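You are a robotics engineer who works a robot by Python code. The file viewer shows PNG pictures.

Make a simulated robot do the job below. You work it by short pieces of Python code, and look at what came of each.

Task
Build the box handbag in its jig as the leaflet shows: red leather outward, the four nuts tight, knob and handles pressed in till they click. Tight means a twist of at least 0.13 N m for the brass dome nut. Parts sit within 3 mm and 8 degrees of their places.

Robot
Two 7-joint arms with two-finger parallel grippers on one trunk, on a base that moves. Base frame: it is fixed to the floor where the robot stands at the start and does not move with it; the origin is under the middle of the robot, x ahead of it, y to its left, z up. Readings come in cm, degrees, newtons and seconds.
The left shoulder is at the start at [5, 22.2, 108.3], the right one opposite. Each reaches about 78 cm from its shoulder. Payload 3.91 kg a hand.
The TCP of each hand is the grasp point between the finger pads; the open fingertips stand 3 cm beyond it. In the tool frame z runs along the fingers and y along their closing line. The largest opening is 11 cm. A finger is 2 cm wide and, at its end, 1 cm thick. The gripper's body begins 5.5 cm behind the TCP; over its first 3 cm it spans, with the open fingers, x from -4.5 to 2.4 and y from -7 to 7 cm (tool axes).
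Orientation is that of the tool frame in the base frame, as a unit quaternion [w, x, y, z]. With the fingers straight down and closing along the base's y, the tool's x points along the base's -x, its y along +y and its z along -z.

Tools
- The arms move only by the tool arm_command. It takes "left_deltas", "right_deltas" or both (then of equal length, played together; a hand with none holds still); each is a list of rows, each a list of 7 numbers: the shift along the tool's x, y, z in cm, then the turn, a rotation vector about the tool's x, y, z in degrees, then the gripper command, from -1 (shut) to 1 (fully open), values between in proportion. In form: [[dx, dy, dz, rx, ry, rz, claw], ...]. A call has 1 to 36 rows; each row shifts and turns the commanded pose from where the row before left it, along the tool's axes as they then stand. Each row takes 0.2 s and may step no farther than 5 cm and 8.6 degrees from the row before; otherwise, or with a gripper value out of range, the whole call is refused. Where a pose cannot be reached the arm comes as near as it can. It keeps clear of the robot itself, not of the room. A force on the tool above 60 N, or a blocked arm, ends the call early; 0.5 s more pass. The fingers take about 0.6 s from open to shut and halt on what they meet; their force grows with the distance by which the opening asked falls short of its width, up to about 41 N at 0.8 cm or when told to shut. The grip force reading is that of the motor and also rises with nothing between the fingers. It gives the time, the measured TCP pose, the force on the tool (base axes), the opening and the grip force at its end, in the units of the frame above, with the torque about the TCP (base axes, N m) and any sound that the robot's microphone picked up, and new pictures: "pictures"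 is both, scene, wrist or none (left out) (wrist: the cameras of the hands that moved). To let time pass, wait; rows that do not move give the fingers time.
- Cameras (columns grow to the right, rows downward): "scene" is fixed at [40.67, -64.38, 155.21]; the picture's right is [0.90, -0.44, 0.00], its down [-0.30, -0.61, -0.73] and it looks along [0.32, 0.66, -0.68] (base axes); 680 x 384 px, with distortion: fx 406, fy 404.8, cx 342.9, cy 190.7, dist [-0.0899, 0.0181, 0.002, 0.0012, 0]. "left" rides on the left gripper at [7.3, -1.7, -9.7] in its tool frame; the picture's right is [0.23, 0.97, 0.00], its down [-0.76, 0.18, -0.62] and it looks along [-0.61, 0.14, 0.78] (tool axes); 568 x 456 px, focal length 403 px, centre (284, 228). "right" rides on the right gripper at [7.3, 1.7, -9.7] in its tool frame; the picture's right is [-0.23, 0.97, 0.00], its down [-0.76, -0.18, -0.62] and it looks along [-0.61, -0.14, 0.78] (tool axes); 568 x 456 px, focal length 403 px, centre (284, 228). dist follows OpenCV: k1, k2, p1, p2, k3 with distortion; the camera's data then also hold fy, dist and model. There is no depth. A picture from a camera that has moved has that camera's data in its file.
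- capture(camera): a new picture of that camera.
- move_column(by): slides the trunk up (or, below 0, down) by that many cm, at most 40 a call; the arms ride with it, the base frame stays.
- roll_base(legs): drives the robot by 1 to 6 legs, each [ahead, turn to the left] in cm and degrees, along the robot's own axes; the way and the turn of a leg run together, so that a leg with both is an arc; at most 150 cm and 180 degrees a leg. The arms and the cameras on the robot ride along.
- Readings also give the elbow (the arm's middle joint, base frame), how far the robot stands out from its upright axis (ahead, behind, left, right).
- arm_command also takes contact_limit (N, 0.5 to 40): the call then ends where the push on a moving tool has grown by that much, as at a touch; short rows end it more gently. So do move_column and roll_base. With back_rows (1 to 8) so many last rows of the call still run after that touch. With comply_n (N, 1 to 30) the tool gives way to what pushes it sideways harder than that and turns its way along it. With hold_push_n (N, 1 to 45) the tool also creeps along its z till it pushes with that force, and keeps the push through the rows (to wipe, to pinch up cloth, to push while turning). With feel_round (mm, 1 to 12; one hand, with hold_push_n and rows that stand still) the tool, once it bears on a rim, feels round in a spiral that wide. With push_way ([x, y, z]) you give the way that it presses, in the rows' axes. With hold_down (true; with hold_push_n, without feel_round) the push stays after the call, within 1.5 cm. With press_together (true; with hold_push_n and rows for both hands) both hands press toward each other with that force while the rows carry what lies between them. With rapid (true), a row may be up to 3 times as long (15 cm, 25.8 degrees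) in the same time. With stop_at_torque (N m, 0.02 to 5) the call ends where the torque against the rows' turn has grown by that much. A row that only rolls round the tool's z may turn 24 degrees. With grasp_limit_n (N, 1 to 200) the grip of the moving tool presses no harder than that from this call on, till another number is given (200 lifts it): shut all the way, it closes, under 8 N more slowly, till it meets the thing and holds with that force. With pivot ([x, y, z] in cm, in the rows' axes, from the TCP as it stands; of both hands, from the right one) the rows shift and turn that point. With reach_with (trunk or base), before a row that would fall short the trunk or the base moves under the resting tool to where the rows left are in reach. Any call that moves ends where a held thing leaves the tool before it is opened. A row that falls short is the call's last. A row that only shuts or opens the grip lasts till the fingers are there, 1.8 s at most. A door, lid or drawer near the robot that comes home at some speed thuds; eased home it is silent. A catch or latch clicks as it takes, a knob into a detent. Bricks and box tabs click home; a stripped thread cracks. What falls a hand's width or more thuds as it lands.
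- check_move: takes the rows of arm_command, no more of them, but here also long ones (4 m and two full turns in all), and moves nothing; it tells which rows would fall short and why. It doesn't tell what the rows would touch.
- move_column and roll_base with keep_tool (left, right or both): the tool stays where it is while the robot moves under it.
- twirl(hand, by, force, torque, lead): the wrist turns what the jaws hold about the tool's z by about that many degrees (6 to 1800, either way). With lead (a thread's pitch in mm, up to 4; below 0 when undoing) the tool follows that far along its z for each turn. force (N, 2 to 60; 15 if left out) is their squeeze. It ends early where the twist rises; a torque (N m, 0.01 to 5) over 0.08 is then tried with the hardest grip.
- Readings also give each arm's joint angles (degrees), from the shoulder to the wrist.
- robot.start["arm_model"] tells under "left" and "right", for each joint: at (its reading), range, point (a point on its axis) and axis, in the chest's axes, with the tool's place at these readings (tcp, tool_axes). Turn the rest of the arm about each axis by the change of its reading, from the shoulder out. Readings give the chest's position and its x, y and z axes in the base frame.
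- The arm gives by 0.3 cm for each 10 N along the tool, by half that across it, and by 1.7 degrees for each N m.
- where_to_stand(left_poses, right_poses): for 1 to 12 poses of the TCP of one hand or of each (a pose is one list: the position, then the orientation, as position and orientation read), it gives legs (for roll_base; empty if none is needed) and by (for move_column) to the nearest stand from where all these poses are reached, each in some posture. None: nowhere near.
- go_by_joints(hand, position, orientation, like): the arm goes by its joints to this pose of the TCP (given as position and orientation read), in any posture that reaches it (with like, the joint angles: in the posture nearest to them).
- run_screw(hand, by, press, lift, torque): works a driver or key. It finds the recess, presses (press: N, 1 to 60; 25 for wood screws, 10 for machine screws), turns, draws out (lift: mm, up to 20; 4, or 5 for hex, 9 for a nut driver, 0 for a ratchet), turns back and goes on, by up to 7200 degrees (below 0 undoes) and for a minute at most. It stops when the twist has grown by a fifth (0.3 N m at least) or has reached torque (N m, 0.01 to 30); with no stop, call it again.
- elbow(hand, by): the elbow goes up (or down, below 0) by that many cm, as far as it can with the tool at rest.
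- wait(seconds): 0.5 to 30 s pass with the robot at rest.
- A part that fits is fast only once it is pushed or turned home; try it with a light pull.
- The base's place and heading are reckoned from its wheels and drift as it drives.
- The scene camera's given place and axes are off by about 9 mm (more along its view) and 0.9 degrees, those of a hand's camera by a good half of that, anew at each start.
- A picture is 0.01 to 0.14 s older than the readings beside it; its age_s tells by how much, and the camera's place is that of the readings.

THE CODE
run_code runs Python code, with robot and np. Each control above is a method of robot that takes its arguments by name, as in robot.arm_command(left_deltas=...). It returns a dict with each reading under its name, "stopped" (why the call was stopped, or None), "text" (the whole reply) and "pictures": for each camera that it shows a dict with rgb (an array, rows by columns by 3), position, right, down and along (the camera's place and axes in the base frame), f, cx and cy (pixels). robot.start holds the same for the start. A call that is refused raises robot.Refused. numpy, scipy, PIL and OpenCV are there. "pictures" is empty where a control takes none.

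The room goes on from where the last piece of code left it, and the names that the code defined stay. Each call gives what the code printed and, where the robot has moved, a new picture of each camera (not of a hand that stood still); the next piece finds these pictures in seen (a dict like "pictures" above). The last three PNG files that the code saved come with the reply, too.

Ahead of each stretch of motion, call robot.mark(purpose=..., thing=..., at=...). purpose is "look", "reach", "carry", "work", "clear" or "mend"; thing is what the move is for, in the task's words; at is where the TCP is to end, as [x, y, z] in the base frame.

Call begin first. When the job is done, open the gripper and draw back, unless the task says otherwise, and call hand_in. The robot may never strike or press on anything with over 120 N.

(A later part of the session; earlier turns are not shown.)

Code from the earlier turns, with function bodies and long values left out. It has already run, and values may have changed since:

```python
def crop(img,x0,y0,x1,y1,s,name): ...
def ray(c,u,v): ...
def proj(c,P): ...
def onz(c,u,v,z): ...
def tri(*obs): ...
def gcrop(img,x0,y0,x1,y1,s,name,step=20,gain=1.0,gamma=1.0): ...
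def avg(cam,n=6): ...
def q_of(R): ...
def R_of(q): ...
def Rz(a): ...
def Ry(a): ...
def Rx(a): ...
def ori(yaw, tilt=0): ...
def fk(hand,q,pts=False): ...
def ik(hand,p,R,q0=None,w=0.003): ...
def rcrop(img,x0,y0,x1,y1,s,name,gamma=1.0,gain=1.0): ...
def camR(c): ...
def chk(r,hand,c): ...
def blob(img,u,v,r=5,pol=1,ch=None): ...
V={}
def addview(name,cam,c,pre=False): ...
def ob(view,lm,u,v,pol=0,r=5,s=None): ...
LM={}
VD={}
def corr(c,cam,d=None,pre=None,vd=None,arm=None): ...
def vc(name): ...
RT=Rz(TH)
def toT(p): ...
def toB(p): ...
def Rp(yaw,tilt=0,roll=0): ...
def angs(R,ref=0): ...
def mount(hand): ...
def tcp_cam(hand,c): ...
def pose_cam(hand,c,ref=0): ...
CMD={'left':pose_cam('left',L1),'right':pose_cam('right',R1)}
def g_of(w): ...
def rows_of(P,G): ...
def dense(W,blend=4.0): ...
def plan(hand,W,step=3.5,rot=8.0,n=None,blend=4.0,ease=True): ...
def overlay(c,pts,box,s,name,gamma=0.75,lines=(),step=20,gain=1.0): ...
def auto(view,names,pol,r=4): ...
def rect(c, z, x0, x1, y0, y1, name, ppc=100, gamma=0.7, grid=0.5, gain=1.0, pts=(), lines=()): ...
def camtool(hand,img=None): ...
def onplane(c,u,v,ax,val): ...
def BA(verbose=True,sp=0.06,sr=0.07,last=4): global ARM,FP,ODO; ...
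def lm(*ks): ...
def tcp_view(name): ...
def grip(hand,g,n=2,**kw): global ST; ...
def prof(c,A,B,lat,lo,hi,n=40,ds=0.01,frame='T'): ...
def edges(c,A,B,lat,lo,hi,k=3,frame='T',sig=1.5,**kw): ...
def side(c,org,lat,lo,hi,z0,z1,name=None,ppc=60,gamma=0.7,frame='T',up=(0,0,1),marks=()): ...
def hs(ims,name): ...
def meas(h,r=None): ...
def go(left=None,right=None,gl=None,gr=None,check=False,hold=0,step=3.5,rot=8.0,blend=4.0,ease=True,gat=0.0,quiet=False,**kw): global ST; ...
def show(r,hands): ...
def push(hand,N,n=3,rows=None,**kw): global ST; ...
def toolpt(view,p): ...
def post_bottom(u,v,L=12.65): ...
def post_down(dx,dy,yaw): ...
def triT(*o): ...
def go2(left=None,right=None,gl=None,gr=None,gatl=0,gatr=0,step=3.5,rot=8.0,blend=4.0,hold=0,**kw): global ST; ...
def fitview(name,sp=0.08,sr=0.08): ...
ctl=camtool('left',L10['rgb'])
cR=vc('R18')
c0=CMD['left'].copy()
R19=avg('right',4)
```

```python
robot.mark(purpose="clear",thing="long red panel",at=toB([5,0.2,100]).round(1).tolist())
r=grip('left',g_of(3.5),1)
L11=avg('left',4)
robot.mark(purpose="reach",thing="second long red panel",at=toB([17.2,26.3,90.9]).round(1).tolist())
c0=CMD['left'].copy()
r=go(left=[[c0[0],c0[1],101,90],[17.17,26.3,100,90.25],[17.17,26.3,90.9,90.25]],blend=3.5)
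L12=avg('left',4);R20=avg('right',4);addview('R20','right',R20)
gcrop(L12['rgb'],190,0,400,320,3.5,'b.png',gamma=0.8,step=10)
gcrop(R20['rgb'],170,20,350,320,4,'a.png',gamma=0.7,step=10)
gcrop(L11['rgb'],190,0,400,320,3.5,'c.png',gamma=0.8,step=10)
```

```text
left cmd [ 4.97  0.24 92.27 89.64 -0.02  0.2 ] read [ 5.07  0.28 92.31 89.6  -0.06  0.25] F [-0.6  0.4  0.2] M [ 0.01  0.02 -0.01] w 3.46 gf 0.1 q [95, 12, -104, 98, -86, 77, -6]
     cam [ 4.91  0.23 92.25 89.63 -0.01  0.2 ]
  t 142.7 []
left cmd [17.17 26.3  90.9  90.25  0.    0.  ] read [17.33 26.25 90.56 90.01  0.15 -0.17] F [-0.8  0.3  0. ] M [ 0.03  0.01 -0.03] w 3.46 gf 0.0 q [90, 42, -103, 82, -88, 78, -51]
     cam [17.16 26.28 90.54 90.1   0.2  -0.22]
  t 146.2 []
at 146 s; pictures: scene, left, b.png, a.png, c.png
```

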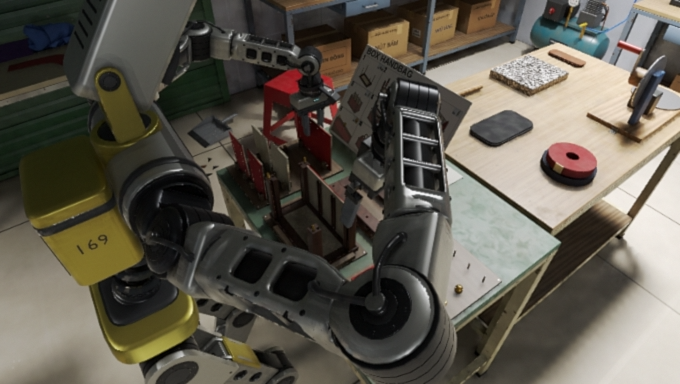

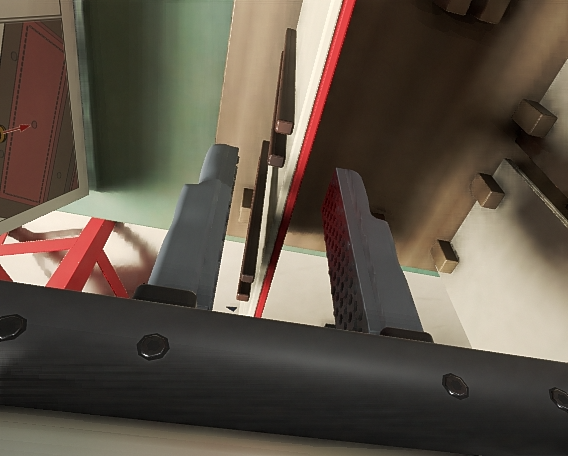

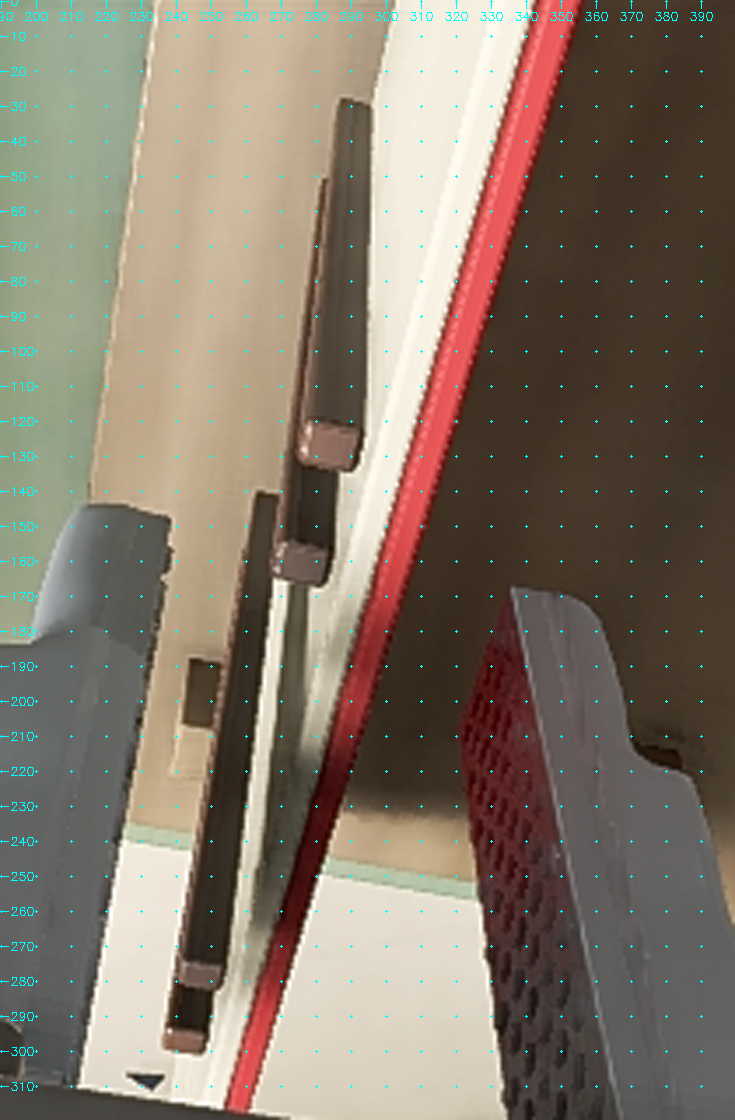

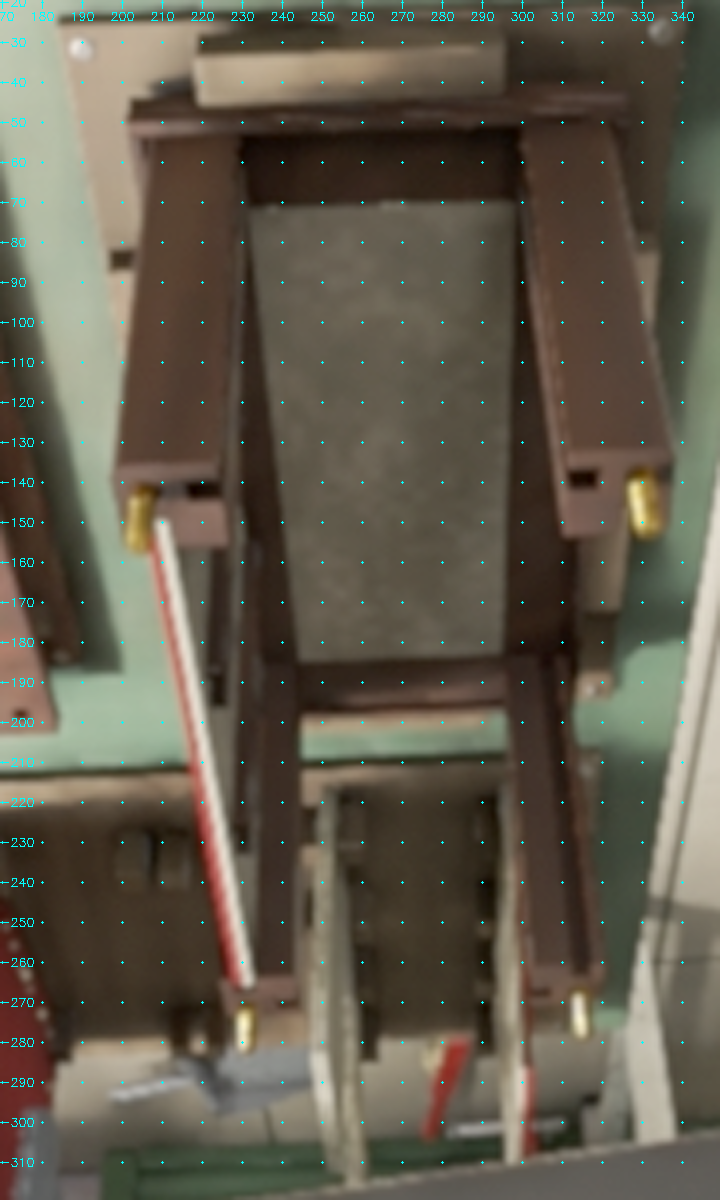

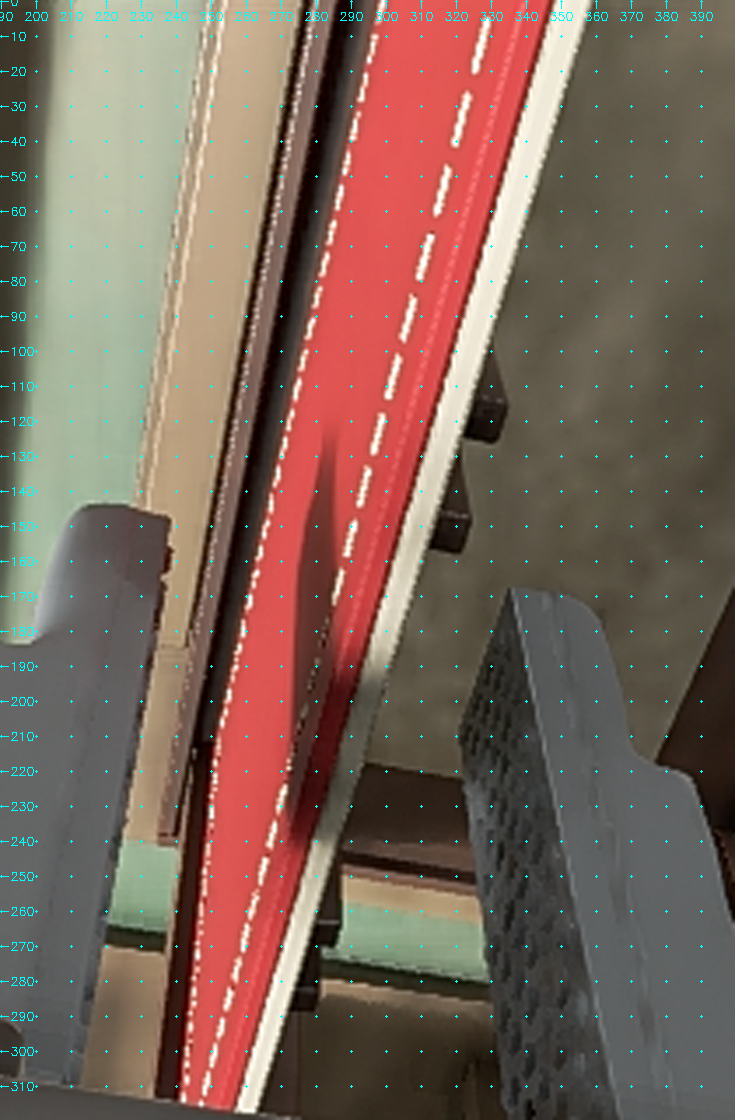

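```python
ctl=camtool('left')
for z in (0.2,0.6,1.0): print(z,[onplane(ctl,u,v,2,z)[:2].round(2) for u,v in ((284,127),(275.5,161),(247,278),(242.5,297))])
r=grip('left',-1,3)
robot.mark(purpose="carry",thing="second long red panel to the near side",at=toB([-5,0.25,91.8]).round(1).tolist())
c0=CMD['left'].copy()
W=[[c0[0],c0[1],108.5,90.25],[-5.03,0.12,109,89.7],[-5.03,0.12,107.2,89.7]]
r=go(left=W,blend=[3,1])
L13=avg('left');R21=avg('right');addview('R21','right',R21)
auto('R21',['fNR','fhNR','fhNL','fNL'],-1,6);auto('R21',['jFR'],1,6);fitview('R21')
overlay(vc('R21'),LM,(270,100,380,320),5,'a.png',step=10)
overlay(corr(L13,'left'),LM,(100,0,400,320),3.5,'b.png',step=10)
```

```text
0.2 [array([ 3.27, -0.66]), array([ 2.22, -0.67]), array([-2.6 , -0.68]), array([-3.63, -0.68])]
0.6 [array([ 3.09, -0.62]), array([ 2.  , -0.63]), array([-3.01, -0.64]), array([-4.07, -0.64])]
1.0 [array([ 2.92, -0.58]), array([ 1.78, -0.59]), array([-3.42, -0.6 ]), array([-4.52, -0.6 ])]
left cmd [17.17 26.3  90.9  90.25  0.    0.  ] read [17.3  26.24 90.56 90.34  0.41  0.05] F [-1.6  0.7 -0.2] M [ 0.02  0.1  -0.05] w 0.37 gf 41.3 q [90, 42, -103, 82, -88, 78, -51]
     cam [17.1  26.19 90.65 90.53  0.28 -0.03]
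  t 147.1 []
left cmd [ -5.03   0.12 107.2   89.7    0.     0.  ] read [ -5.04   0.29 106.59  90.01   0.08  -0.09] F [ 0.2  0.2 -0.8] M [ 0.02  0.01 -0.03] w 0.37 gf 41.0 q [114, 14, -91, 115, -67, 85, 9]
     cam [ -4.99   0.22 106.8   90.1   -0.03  -0.02]
  t 150.9 []
R21 vd [ 0.088 -0.062  0.029  0.009 -0.048 -0.081] rms 0.16 []
at 151 s; pictures: scene, left, a.png, b.png
```

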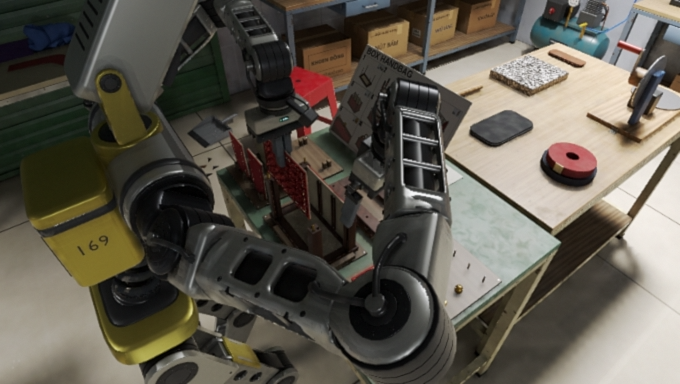

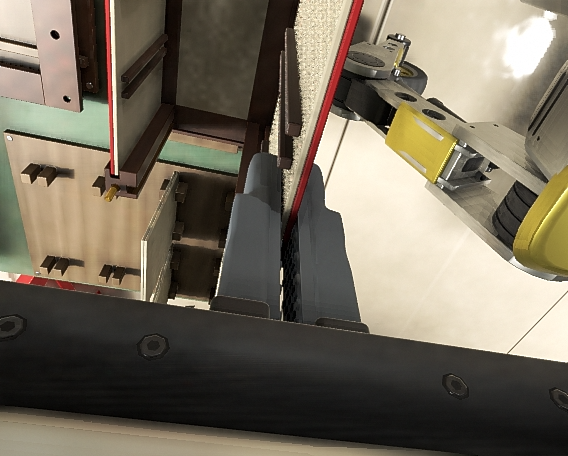

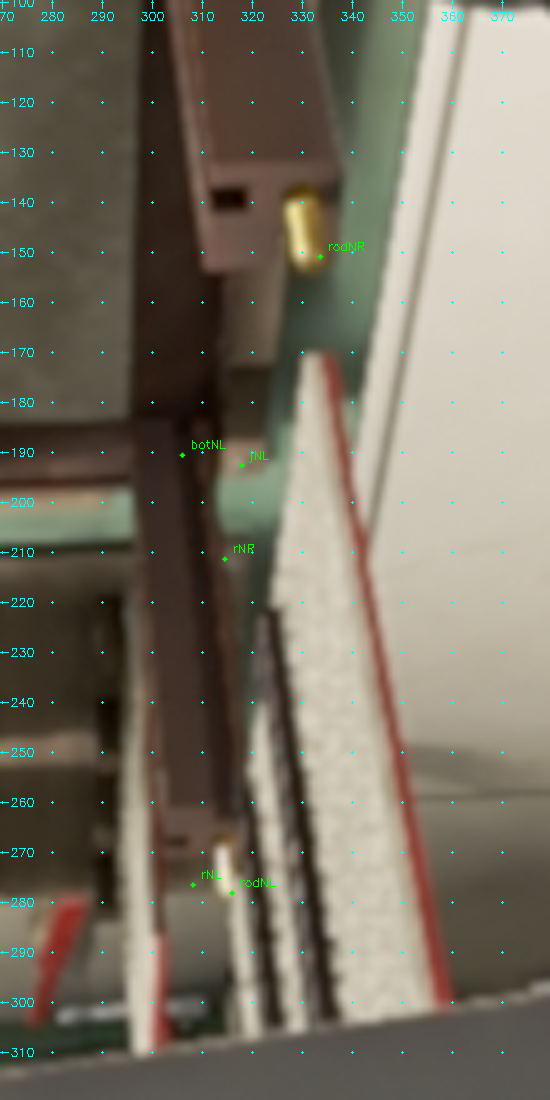

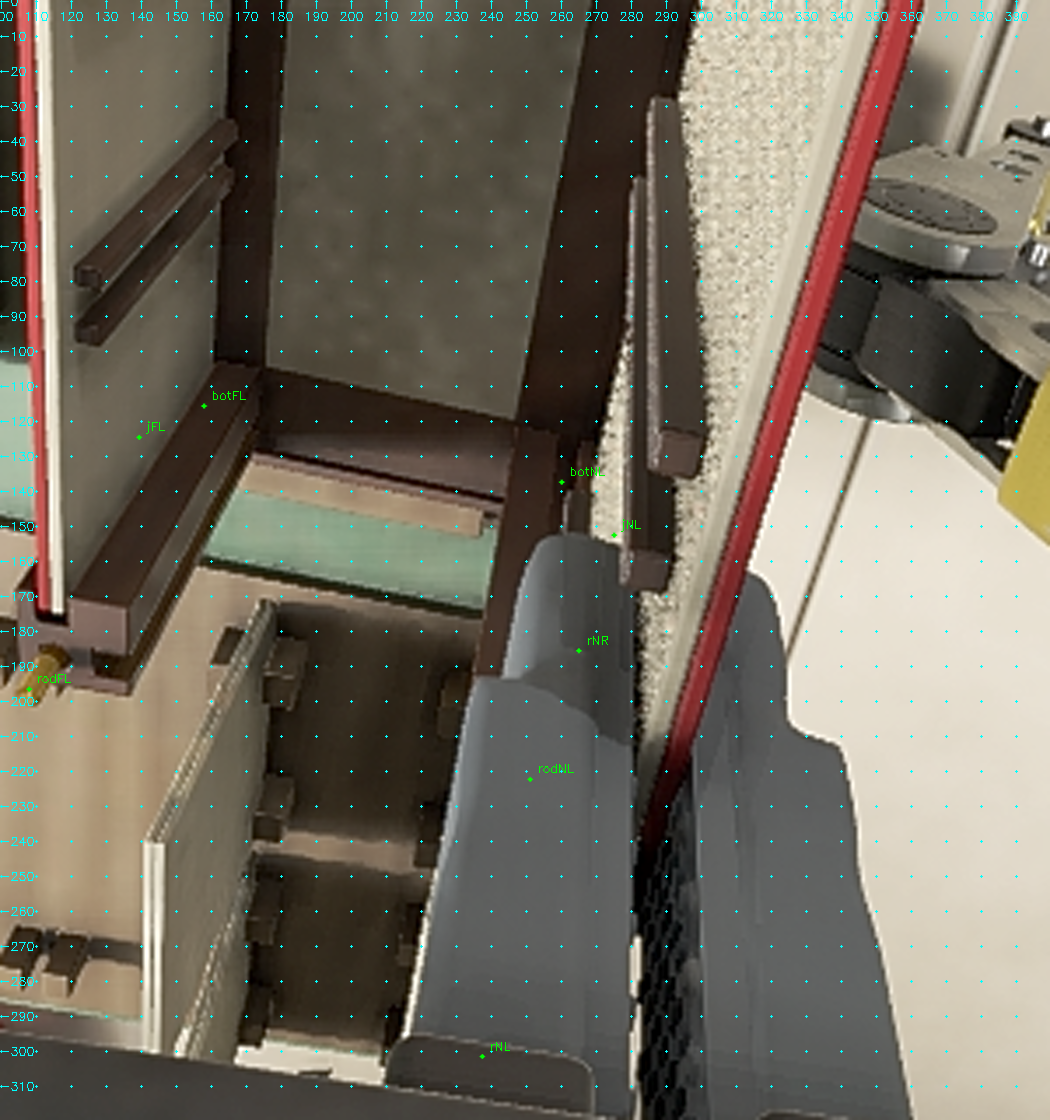

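```python
for k,(u,v) in dict(rodFR=(204,155.3),rodNR=(331.5,151),rodNL=(314.7,276.8)).items(): ob('R21',k,u,v,s=0.5)
fitview('R21');cR=vc('R21')
addview('L13','left',L13);auto('L13',['fhNL','fNL'],-1,7);auto('L13',['rFR'],1,6);ob('L13','rodFL',107.5,198.5,s=0.7);fitview('L13');print(tcp_view('L13'))
for z in (94.3,94.45,94.6): print(z,toT(onz(cR,330.3,170,z)),toT(onz(cR,335.8,169.8,z)))
print('end edge',[edges(cR,[-5,-8.8,z],[-5,-8.8,z+1.5],[1,0,0],-.6,.6,k=3) for z in (95,98,101,104)])
print('NR post',edges(cR,[-5,-8.3,92.2],[-5,-8.7,92.2],[1,0,0],-1,1.8,k=4),edges(cR,[-5,-9.9,92.2],[-5,-10.3,92.2],[1,0,0],-1,1.8,k=4))
print('NL groove',edges(cR,[-5,8.77,84],[-5,8.77,90],[1,0,0],-1,1.8,k=5))
print('lower edge',[edges(cR,[-5,y,94.45],[-5,y+2,94.45],[1,0,0],-.1,.7,k=2) for y in (-8.5,-6,-0.5,5)])
ctl=camtool('left',L13['rgb'])
for x in (6,3): print('top',x,edges(ctl,[x,0,-0.45],[x-1,0,-0.45],[0,1,0],-.6,.6,k=4,frame='tool'))
for x in (3.5,0,-2.5): print('bot',x,edges(ctl,[x,0,12.3],[x-1,0,12.3],[0,1,0],-.9,.3,k=2,frame='tool'))
rect(cR,92.2,-7,-2,-12,-4,'a.png',ppc=120)
```

```text
R21 vd [ 0.035 -0.167  0.151  0.02  -0.076 -0.07 ] rms 0.40 []
L13 vd [ 0.002 -0.018 -0.091 -0.012  0.053  0.033] rms 0.49 [('rodFL', [-0.6, -1.2])]
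[ -5.045   0.141 106.708  90.136  -0.032   0.029]
94.3 [-5.    -8.216 94.3  ] [-5.446 -8.215 94.3  ]
94.45 [-4.968 -8.367 94.45 ] [-5.411 -8.366 94.45 ]
94.6 [-4.936 -8.518 94.6  ] [-5.376 -8.517 94.6  ]
end edge [[(-0.32, -2.7), (-0.14, 8.2), (0.34, -7.9)], [(-0.29, -9.2), (-0.13, 8.8), (0.06, 4.4)], [(-0.29, -9.2), (-0.14, 9.0), (0.05, 4.2)], [(-0.36, 3.0), (-0.15, 10.0), (0.06, 3.7)]]
NR post [(-0.82, -4.0), (-0.29, 10.8), (-0.05, -13.7), (1.48, -5.5)] [(-0.74, -3.6), (1.41, -1.4), (1.53, 3.5), (1.73, -6.8)]
NL groove [(-0.9, -0.9), (-0.72, -1.1), (-0.29, -1.4), (1.4, 1.3), (1.71, 1.3)]
lower edge [[(0.04, -10.9), (0.52, -1.1)], [(0.02, -6.8), (0.38, -0.7)], [(-0.08, 1.8), (0.28, -2.1)], [(-0.0, 1.5), (0.52, -0.8)]]
top 6 [(0.02, -44.5), (0.07, 18.9), (0.23, -19.8), (0.27, 12.5)]
top 3 [(-0.3, 18.0), (0.01, -30.9), (0.06, 11.4), (0.25, 30.6)]
bot 3.5 [(-0.54, 12.8), (-0.16, 12.1)]
bot 0 [(-0.18, 27.7), (-0.09, -15.2)]
bot -2.5 [(-0.18, 19.9), (-0.07, 9.7)]
at 151 s; pictures: a.png
```

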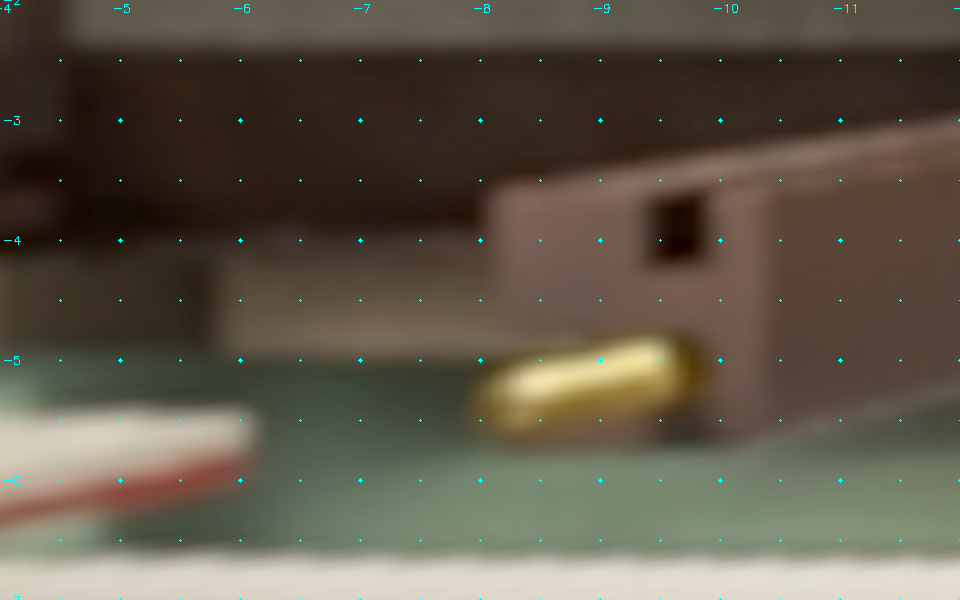

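```python
robot.mark(purpose="work",thing="second long red panel into the near grooves",at=toB([-4.9,-0.1,91.7]).round(1).tolist())
c0=CMD['left'].copy();x,y=c0[0]+0.14,c0[1]-0.25
r=go(left=[[x,y,106,89.45],[x,y,91.7,89.45]],step=1.0,blend=0.4,contact_limit=5)
R22=avg('right',4);addview('R22','right',R22);VD['R22']=VD['R21']
gcrop(R22['rgb'],170,20,380,320,4,'a.png',gamma=0.7,step=10)
```

```text
left cmd [ -4.89  -0.13 104.03  89.45   0.     0.  ] read [ -4.71  -0.09 104.07  89.6   -0.01  -0.16] F [-0.3  0.3 -0.8] M [-0.01 -0.02 -0.02] w 0.37 gf 41.1 q [113, 13, -94, 116, -70, 81, 9]
     cam [ -4.82  -0.04 104.01  89.62   0.05  -0.15]
  t 152.9 ["stopped in row 5 (left hand): the force on the tool changed by as much as was asked; the commanded pose now lies on the row's line, as far along as the tool got"]
at 153 s; pictures: scene, left, a.png
```

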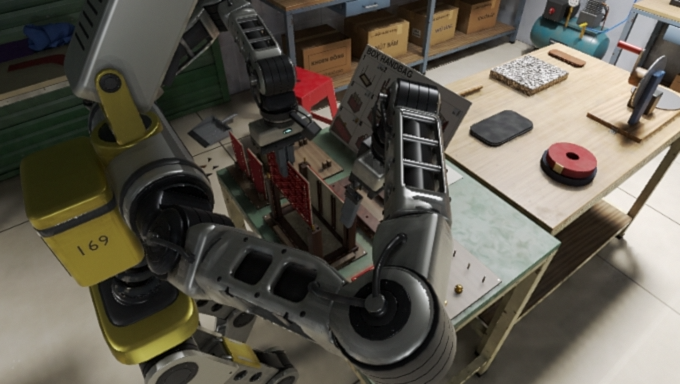

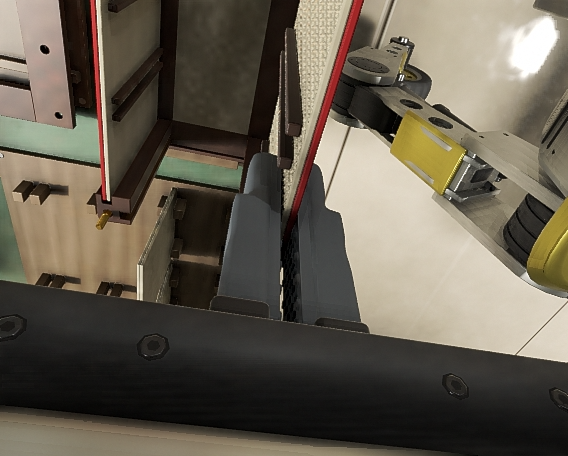

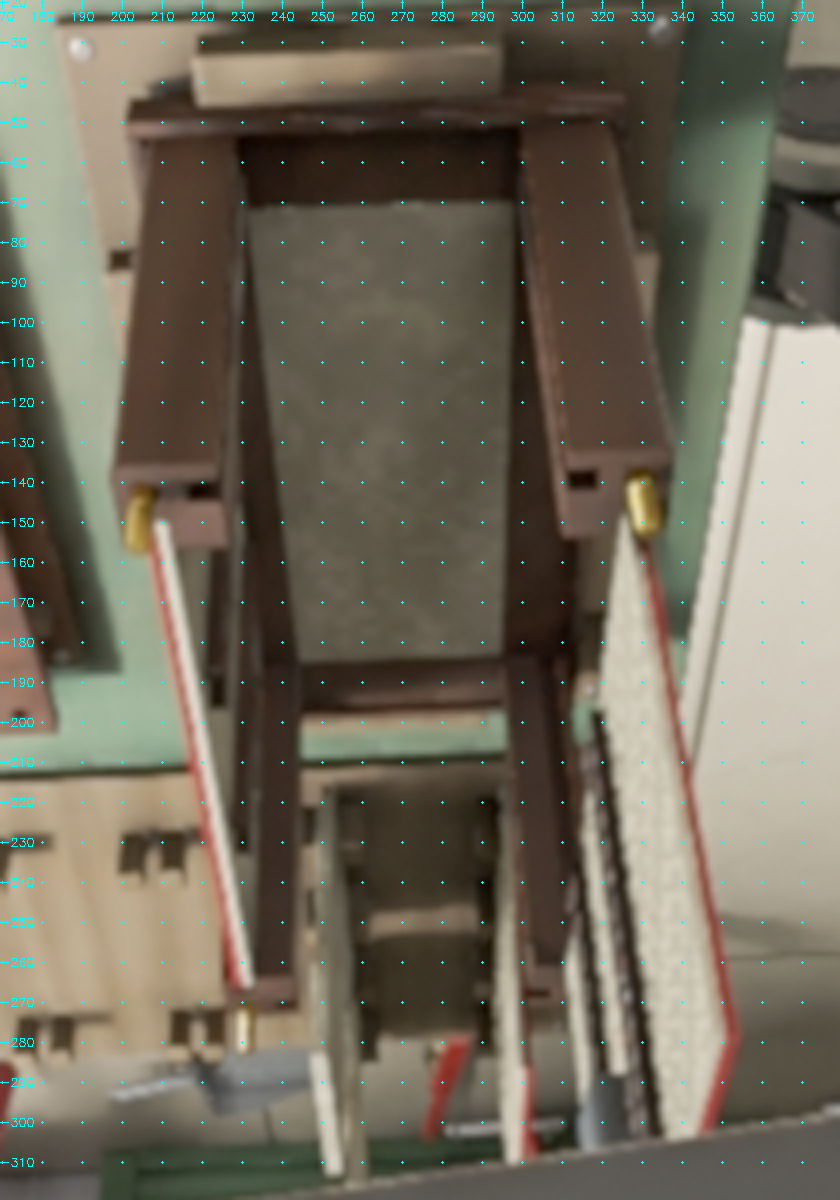

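```python
for k,(u,v) in dict(rodFR=(204,155.3),rodNR=(331.5,151),rodFL=(230.7,280.3)).items(): ob('R22',k,u,v,s=0.5)
auto('R22',['fNR','fhNR','fhNL','fNL'],-1,6);auto('R22',['jFR'],1,6);fitview('R22');cR=vc('R22')
print('end edge',[edges(cR,[-5,-8.7,z],[-5,-8.7,z+1.5],[1,0,0],-.6,.6,k=3) for z in (94,98,101)])
print('lower edge',[edges(cR,[-5,y,91.8],[-5,y+2,91.8],[1,0,0],-.1,.7,k=2) for y in (-8.,-6,-0.5,5)])
print('top corner',[toT(onz(cR,354.3,278,z)) for z in (104.2,104.45)])
a=rect(cR,92.1,-7,-2,-12,-5,None,ppc=100);b=rect(cR,92.1,-7,-2,5,12,None,ppc=100)
hs([b,a],'a.png')
gcrop(R22['rgb'],290,120,360,290,7,'b.png',gamma=0.6,step=10)
```

```text
R22 vd [ 0.053 -0.124  0.116  0.021 -0.058 -0.075] rms 0.43 []
end edge [[(-0.31, 2.8), (-0.07, 7.1), (0.14, 5.2)], [(-0.21, -9.1), (-0.05, 8.5), (0.13, 3.9)], [(-0.21, -8.1), (-0.06, 9.2), (0.14, 3.9)]]
lower edge [[(-0.07, 3.3), (0.19, -10.6)], [(-0.07, 0.4), (0.24, -11.8)], [(0.06, 3.3), (0.4, -2.8)], [(-0.06, -8.5), (0.26, 2.7)]]
top corner [array([ -5.4  ,  -8.068, 104.2  ]), array([ -5.298,  -8.514, 104.45 ])]
at 153 s; pictures: a.png, b.png
```

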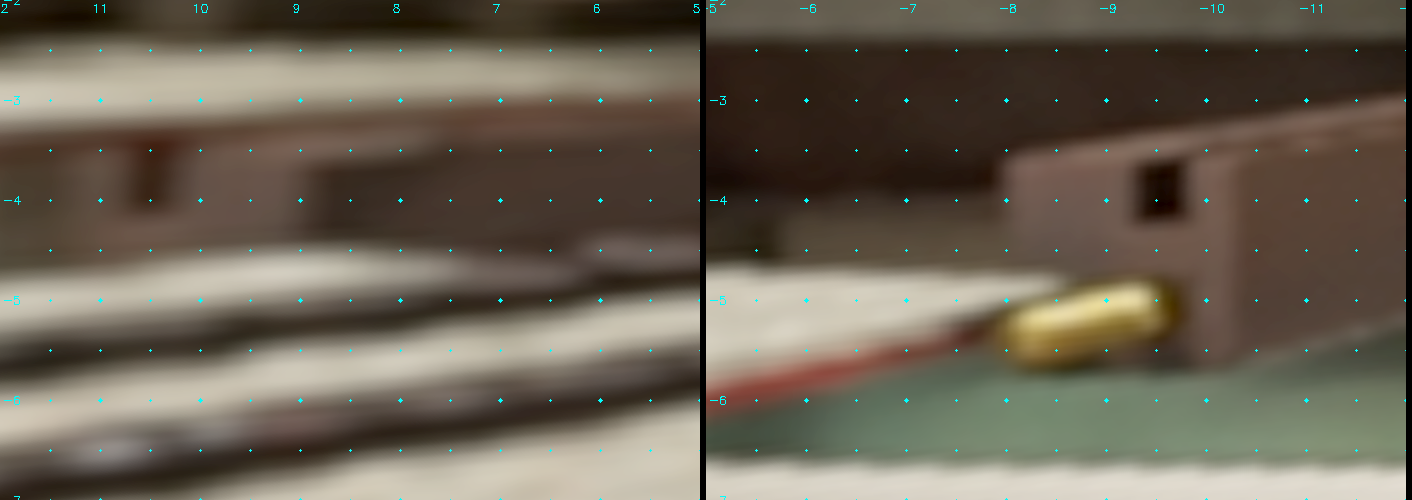

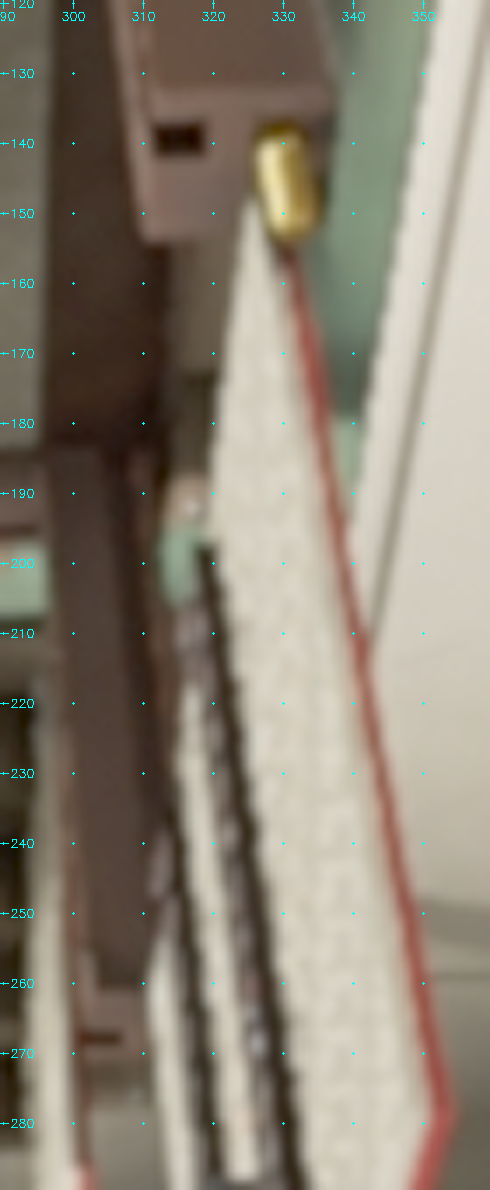

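```python
c0=CMD['left'].copy();x,y=c0[0]-0.14,c0[1]
r=go(left=[[x,y,104.15,89.85],[x,y,91.3,89.85]],step=1.0,blend=0.05,contact_limit=5)
if meas('left')[2]>100:
    r=push('left',7,feel_round=3)
R22=avg('right',4);V['R22']['c']=R22
gcrop(R22['rgb'],170,20,380,320,4,'a.png',gamma=0.7,step=10)
```

```text
left cmd [ -4.93  -0.13 104.    89.56   0.     0.  ] read [ -4.91  -0.13 104.    89.77   0.14  -0.33] F [-0.2  0.   0. ] M [-0.04  0.01 -0.02] w 0.37 gf 41.5 q [113, 13, -95, 116, -70, 82, 10]
     cam [ -4.91  -0.01 104.08  89.79   0.13  -0.25]
  t 154.0 ["stopped in row 2 (left hand): the force on the tool changed by as much as was asked; the commanded pose now lies on the row's line, as far along as the tool got"]
left cmd [ -5.25   0.33 103.37  91.59  -4.11  -0.37] read [ -5.15   0.32 103.36  91.54  -4.02  -0.39] F [-0.1 -0.6  0.5] M [-0.15  0.02  0.01] w 0.37 gf 41.3 q [111, 16, -94, 120, -73, 78, 13]
     cam [ -5.3    0.33 103.37  91.61  -4.16  -0.36]
  t 163.5 ['the left tool went since the first touch: [-0.38, 0.3, -0.63]', 'stopped in row 3 (left hand): it sank and bears again, or is held from two sides; the commanded pose is now the measured one']
  moved [-0.34  0.38 -0.68  1.8  -4.25 -0.1 ]
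at 164 s; pictures: scene, left, a.png
```

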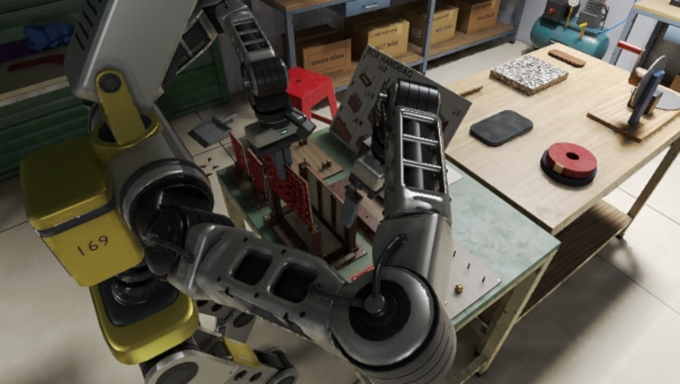

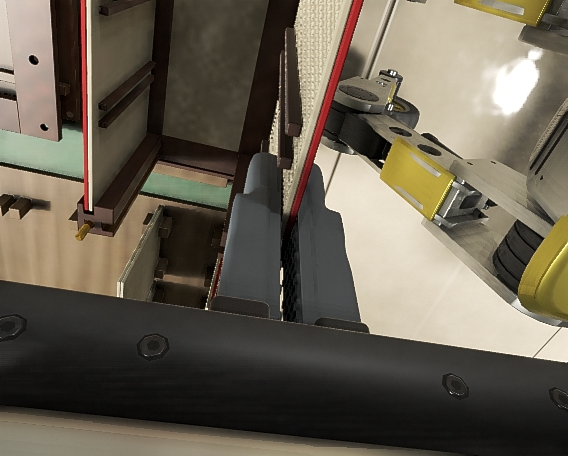

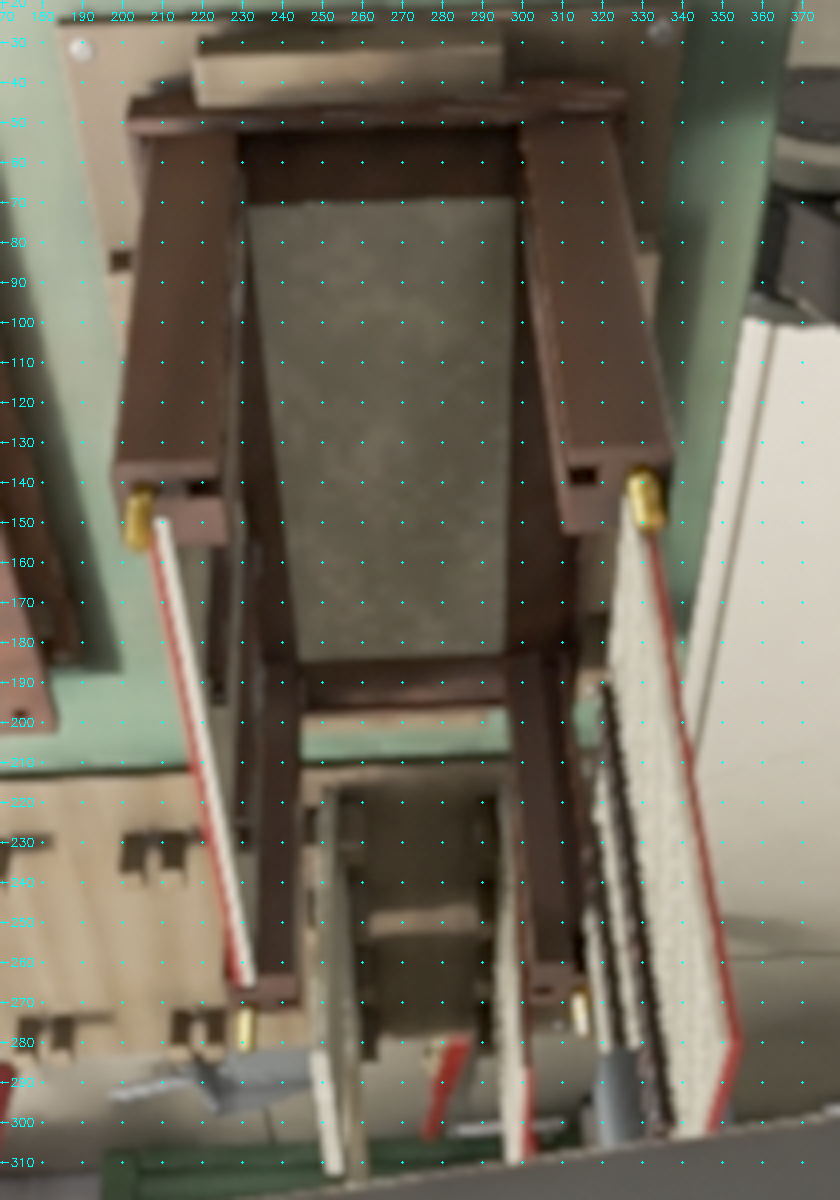

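```python
robot.mark(purpose="mend",thing="second long red panel, lifted clear to re-aim",at=toB([-4.95,0.05,104.6]).round(1).tolist())
c0=CMD['left'].copy()
r=go(left=[[c0[0],c0[1],105.2,c0[3],c0[4],c0[5]],[-4.92,0.08,105.2,89.7,0,0],[-4.92,0.08,104.5,89.7,0,0]],step=0.8,rot=2,blend=0.3,contact_limit=8)
R23=avg('right',6);addview('R23','right',R23);VD['R23']=VD['R22'];L14=avg('left',4)
auto('R23',['fNR','fhNR','fhNL','fNL'],-1,6);auto('R23',['jFR'],1,6);fitview('R23');cR=vc('R23')
a=rect(cR,92.28,-7,-2,-12,-5,None,ppc=100);b=rect(cR,92.28,-7,-2,5,12,None,ppc=100)
hs([b,a],'a.png')
gcrop(R23['rgb'],290,120,360,290,7,'b.png',gamma=0.6,step=10)
gcrop(L14['rgb'],80,0,400,320,3.5,'c.png',gamma=0.6,step=10)
```

```text
left cmd [ -4.92   0.08 104.5   89.7    0.     0.  ] read [ -4.72   0.09 104.41  89.52  -0.     0.  ] F [-0.4 -0.  -0.3] M [-0.03  0.01 -0.01] w 0.37 gf 41.4 q [112, 13, -94, 116, -70, 82, 9]
     cam [ -4.85   0.05 104.41  89.61  -0.04  -0.05]
  t 165.5 []
R23 vd [ 0.084 -0.059  0.029  0.01  -0.044 -0.092] rms 0.17 []
at 166 s; pictures: scene, left, a.png, b.png, c.png
```

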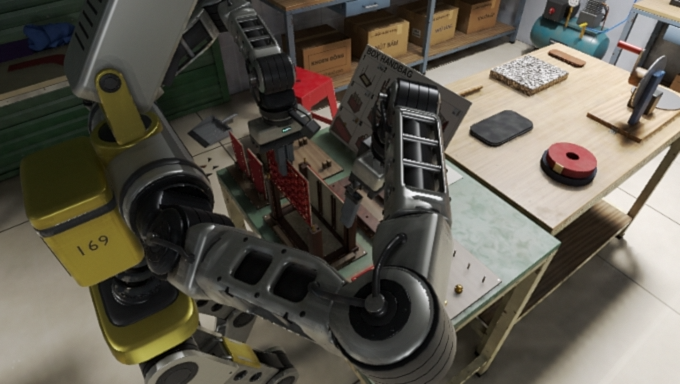

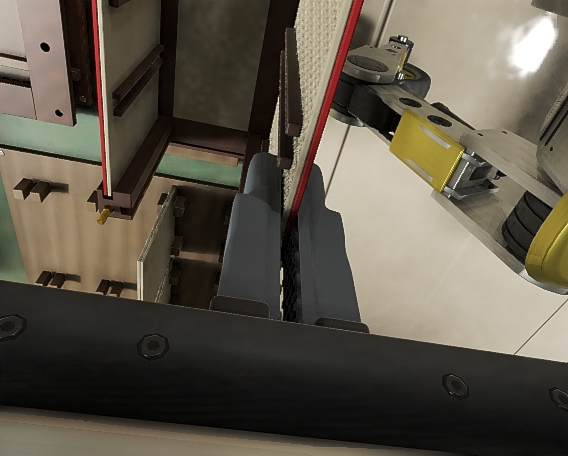

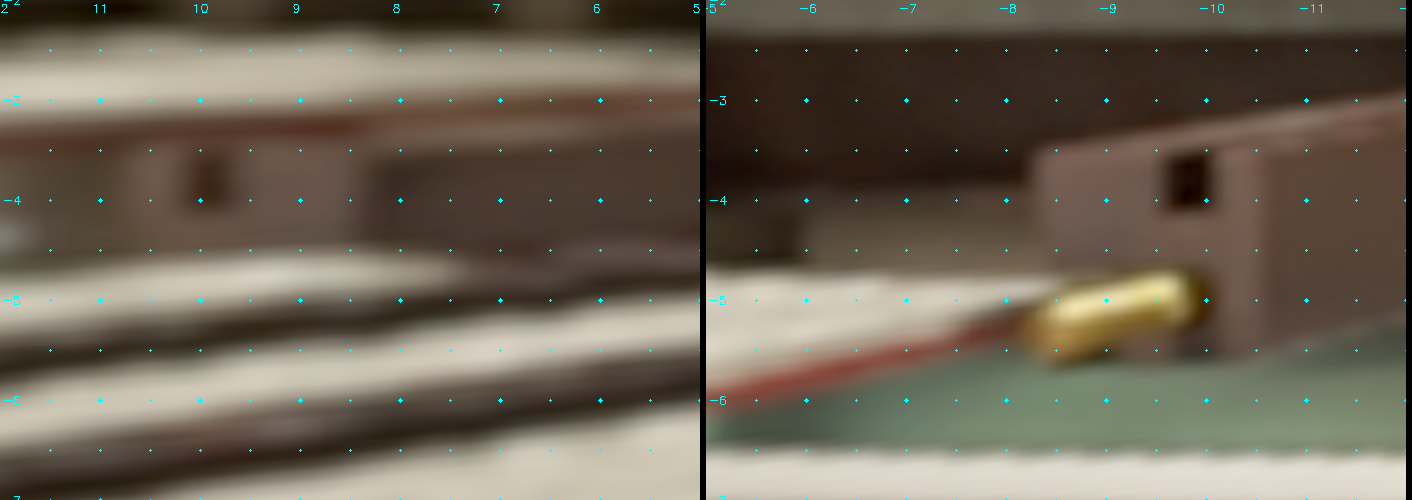

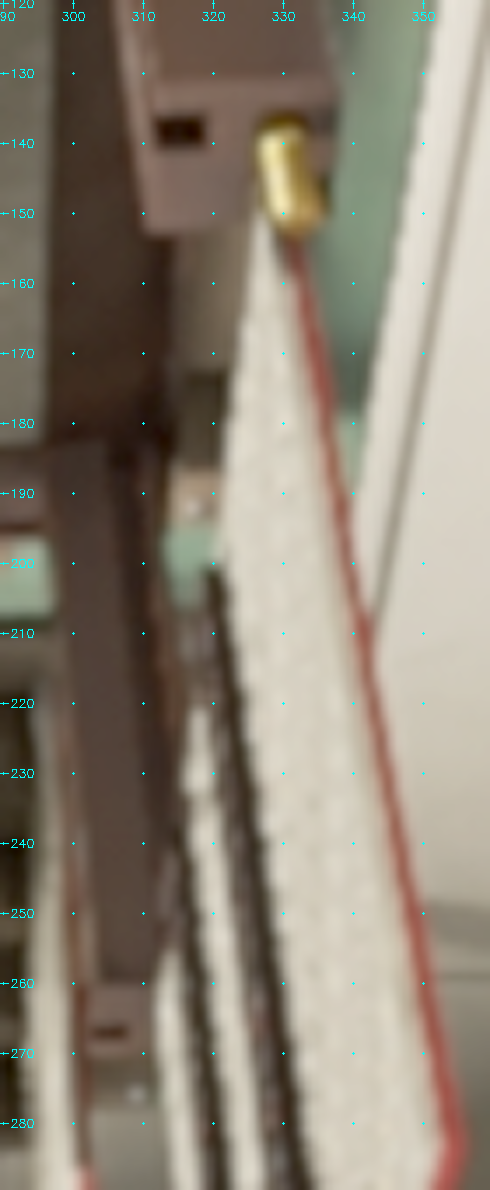

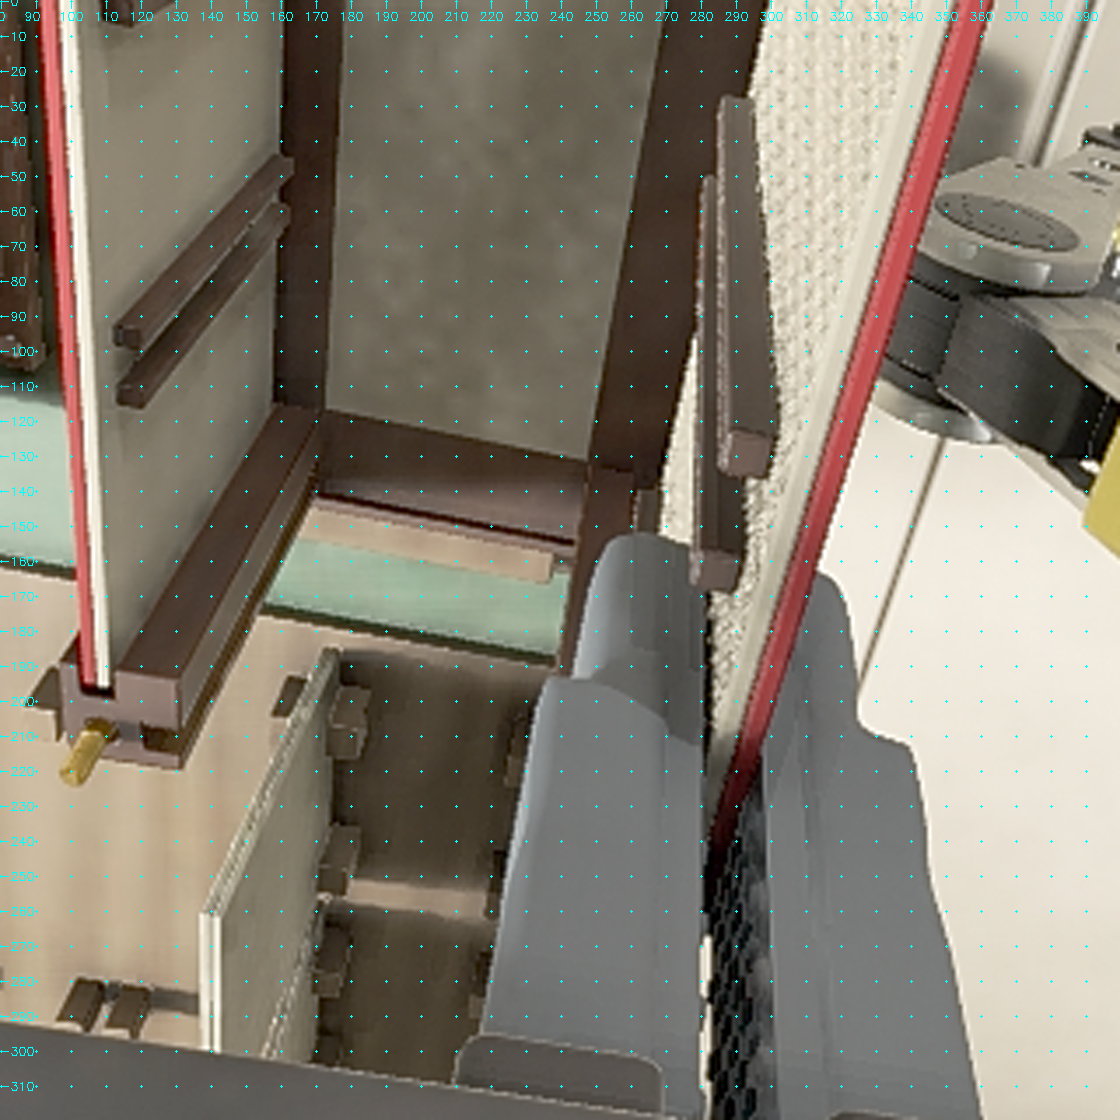

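```python
R23=avg('right',12);V['R23']['c']=R23;fitview('R23');cR=vc('R23')
zp=92.2;zb=zp+0.38
print('NR post x',edges(cR,[-5,-8.4,zp],[-5,-8.5,zp],[1,0,0],-1,1.8,k=5),edges(cR,[-5,-10.15,zp],[-5,-10.4,zp],[1,0,0],-1,1.8,k=4))
print('NR short groove x',edges(cR,[-4,-9.6,zp],[-4,-9.8,zp],[1,0,0],-.5,.8,k=2))
print('NR post y',edges(cR,[-3.7,-9,zp],[-4.0,-9,zp],[0,1,0],-1.8,1,k=4))
print('FR post y',edges(cR,[3.7,-9,zp],[4.0,-9,zp],[0,1,0],-1.8,1,k=4))
print('NL short groove x',edges(cR,[-4,10,zp],[-4,10.2,zp],[1,0,0],-.5,.8,k=2))
print('NL face',edges(cR,[-5,8.65,82],[-5,8.65,85],[1,0,0],-1,1.8,k=5))
print('NL face inner',edges(cR,[-5,8.65,88],[-5,8.65,91],[1,0,0],0,1.8,k=4))
print('lower edge',[edges(cR,[-5,y,zb],[-5,y+1.2,zb],[1,0,0],-.1,.6,k=1) for y in (-8.3,-7,-5.8,-1,0.5,5.5,7.3)])
print('far end edge',[edges(cR,[-5,9.3,z],[-5,9.3,z+1],[1,0,0],-.1,.7,k=1) for z in (93,94,95,96)])
addview('L14','left',avg('left',8));VD['L14']=VD['L13'];auto('L14',['fhNL','fNL'],-1,7);fitview('L14');cL=vc('L14');print(tcp_view('L14'))
def onT(c,u,v,ax,val):
    o,d=ray(c,u,v);o=toT(o);d=d@RT;return o+d*(val-o[ax])/d[ax]
print('far ribs',[onT(cL,u,v,0,4.5) for u,v in ((116,95.7),(117,113))],[onT(cL,u,v,2,91.3) for u,v in ((116,95.7),(117,113))])
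ctl=camtool('left');print('held ribs',[toolpt('L14',onplane(ctl,u,v,2,0.43)) for u,v in ((294,129.3),(283,163))])
print('FL post',[onT(cL,u,v,2,zp) for u,v in ((113,191.5),(131.3,193.7),(131,219),(102.5,198.5),(112.5,199.3))],'panel end',onT(cL,107,195.7,2,zp-0.1))
print('NL foot',edges(cL,[-5,8.65,80.2],[-5,8.65,81.5],[1,0,0],-.3,1.8,k=4))
gcrop(V['L14']['c']['rgb'],230,100,290,170,12,'a.png',gamma=0.5,step=10)
```

```text
R23 vd [ 0.084 -0.059  0.029  0.01  -0.044 -0.092] rms 0.17 []
NR post x [(-0.75, -4.9), (-0.2, 7.1), (-0.03, -7.8), (0.23, -6.2), (1.53, -5.0)] [(-0.65, -3.1), (1.5, -2.2), (1.63, 2.6), (1.76, -4.8)]
NR short groove x [(-0.12, -5.5), (0.47, 5.9)]
NR post y [(-1.48, 1.6), (-0.99, -4.3), (-0.51, 3.8), (0.78, -3.0)]
FR post y [(-1.51, 2.4), (-1.04, -4.6), (-0.56, 5.7), (0.7, -2.4)]
NL short groove x [(-0.12, -2.3), (0.77, 3.0)]
NL face [(-0.98, 0.1), (-0.67, -3.0), (-0.27, -1.2), (0.3, 0.9), (1.64, 2.4)]
NL face inner [(0.4, 0.4), (1.4, 1.8), (1.61, -0.7), (1.77, 1.8)]
lower edge [[(0.26, -9.6)], [(0.29, -11.7)], [(0.32, -12.5)], [(-0.07, -5.2)], [(0.42, -8.4)], [(-0.06, -8.4)], [(0.16, 7.6)]]
far end edge [[(0.46, -7.8)], [(0.04, 8.2)], [(0.03, 8.9)], [(0.48, -7.4)]]
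L14 vd [-0.023 -0.027 -0.016 -0.021  0.017  0.004] rms 0.06 []
[ -4.92   -0.037 104.398  89.617  -0.061  -0.026]
far ribs [array([ 4.5  ,  2.716, 90.944]), array([ 4.5  ,  3.823, 90.887])] [array([ 4.381,  2.556, 91.3  ]), array([ 4.363,  3.619, 91.3  ])]
held ribs [array([ -4.584,  -3.204, 103.971]), array([ -4.512,  -2.115, 103.97 ])]
FL post [array([ 4.513,  8.736, 92.2  ]), array([ 3.348,  8.656, 92.2  ]), array([ 3.399, 10.796, 92.2  ]), array([ 5.216,  9.454, 92.2  ]), array([ 4.572,  9.378, 92.2  ])] panel end [ 4.95   9.237 92.1  ]
NL foot [(0.05, 4.1), (0.17, -5.6), (0.31, 2.1), (1.4, 2.6)]
at 166 s; pictures: a.png
```

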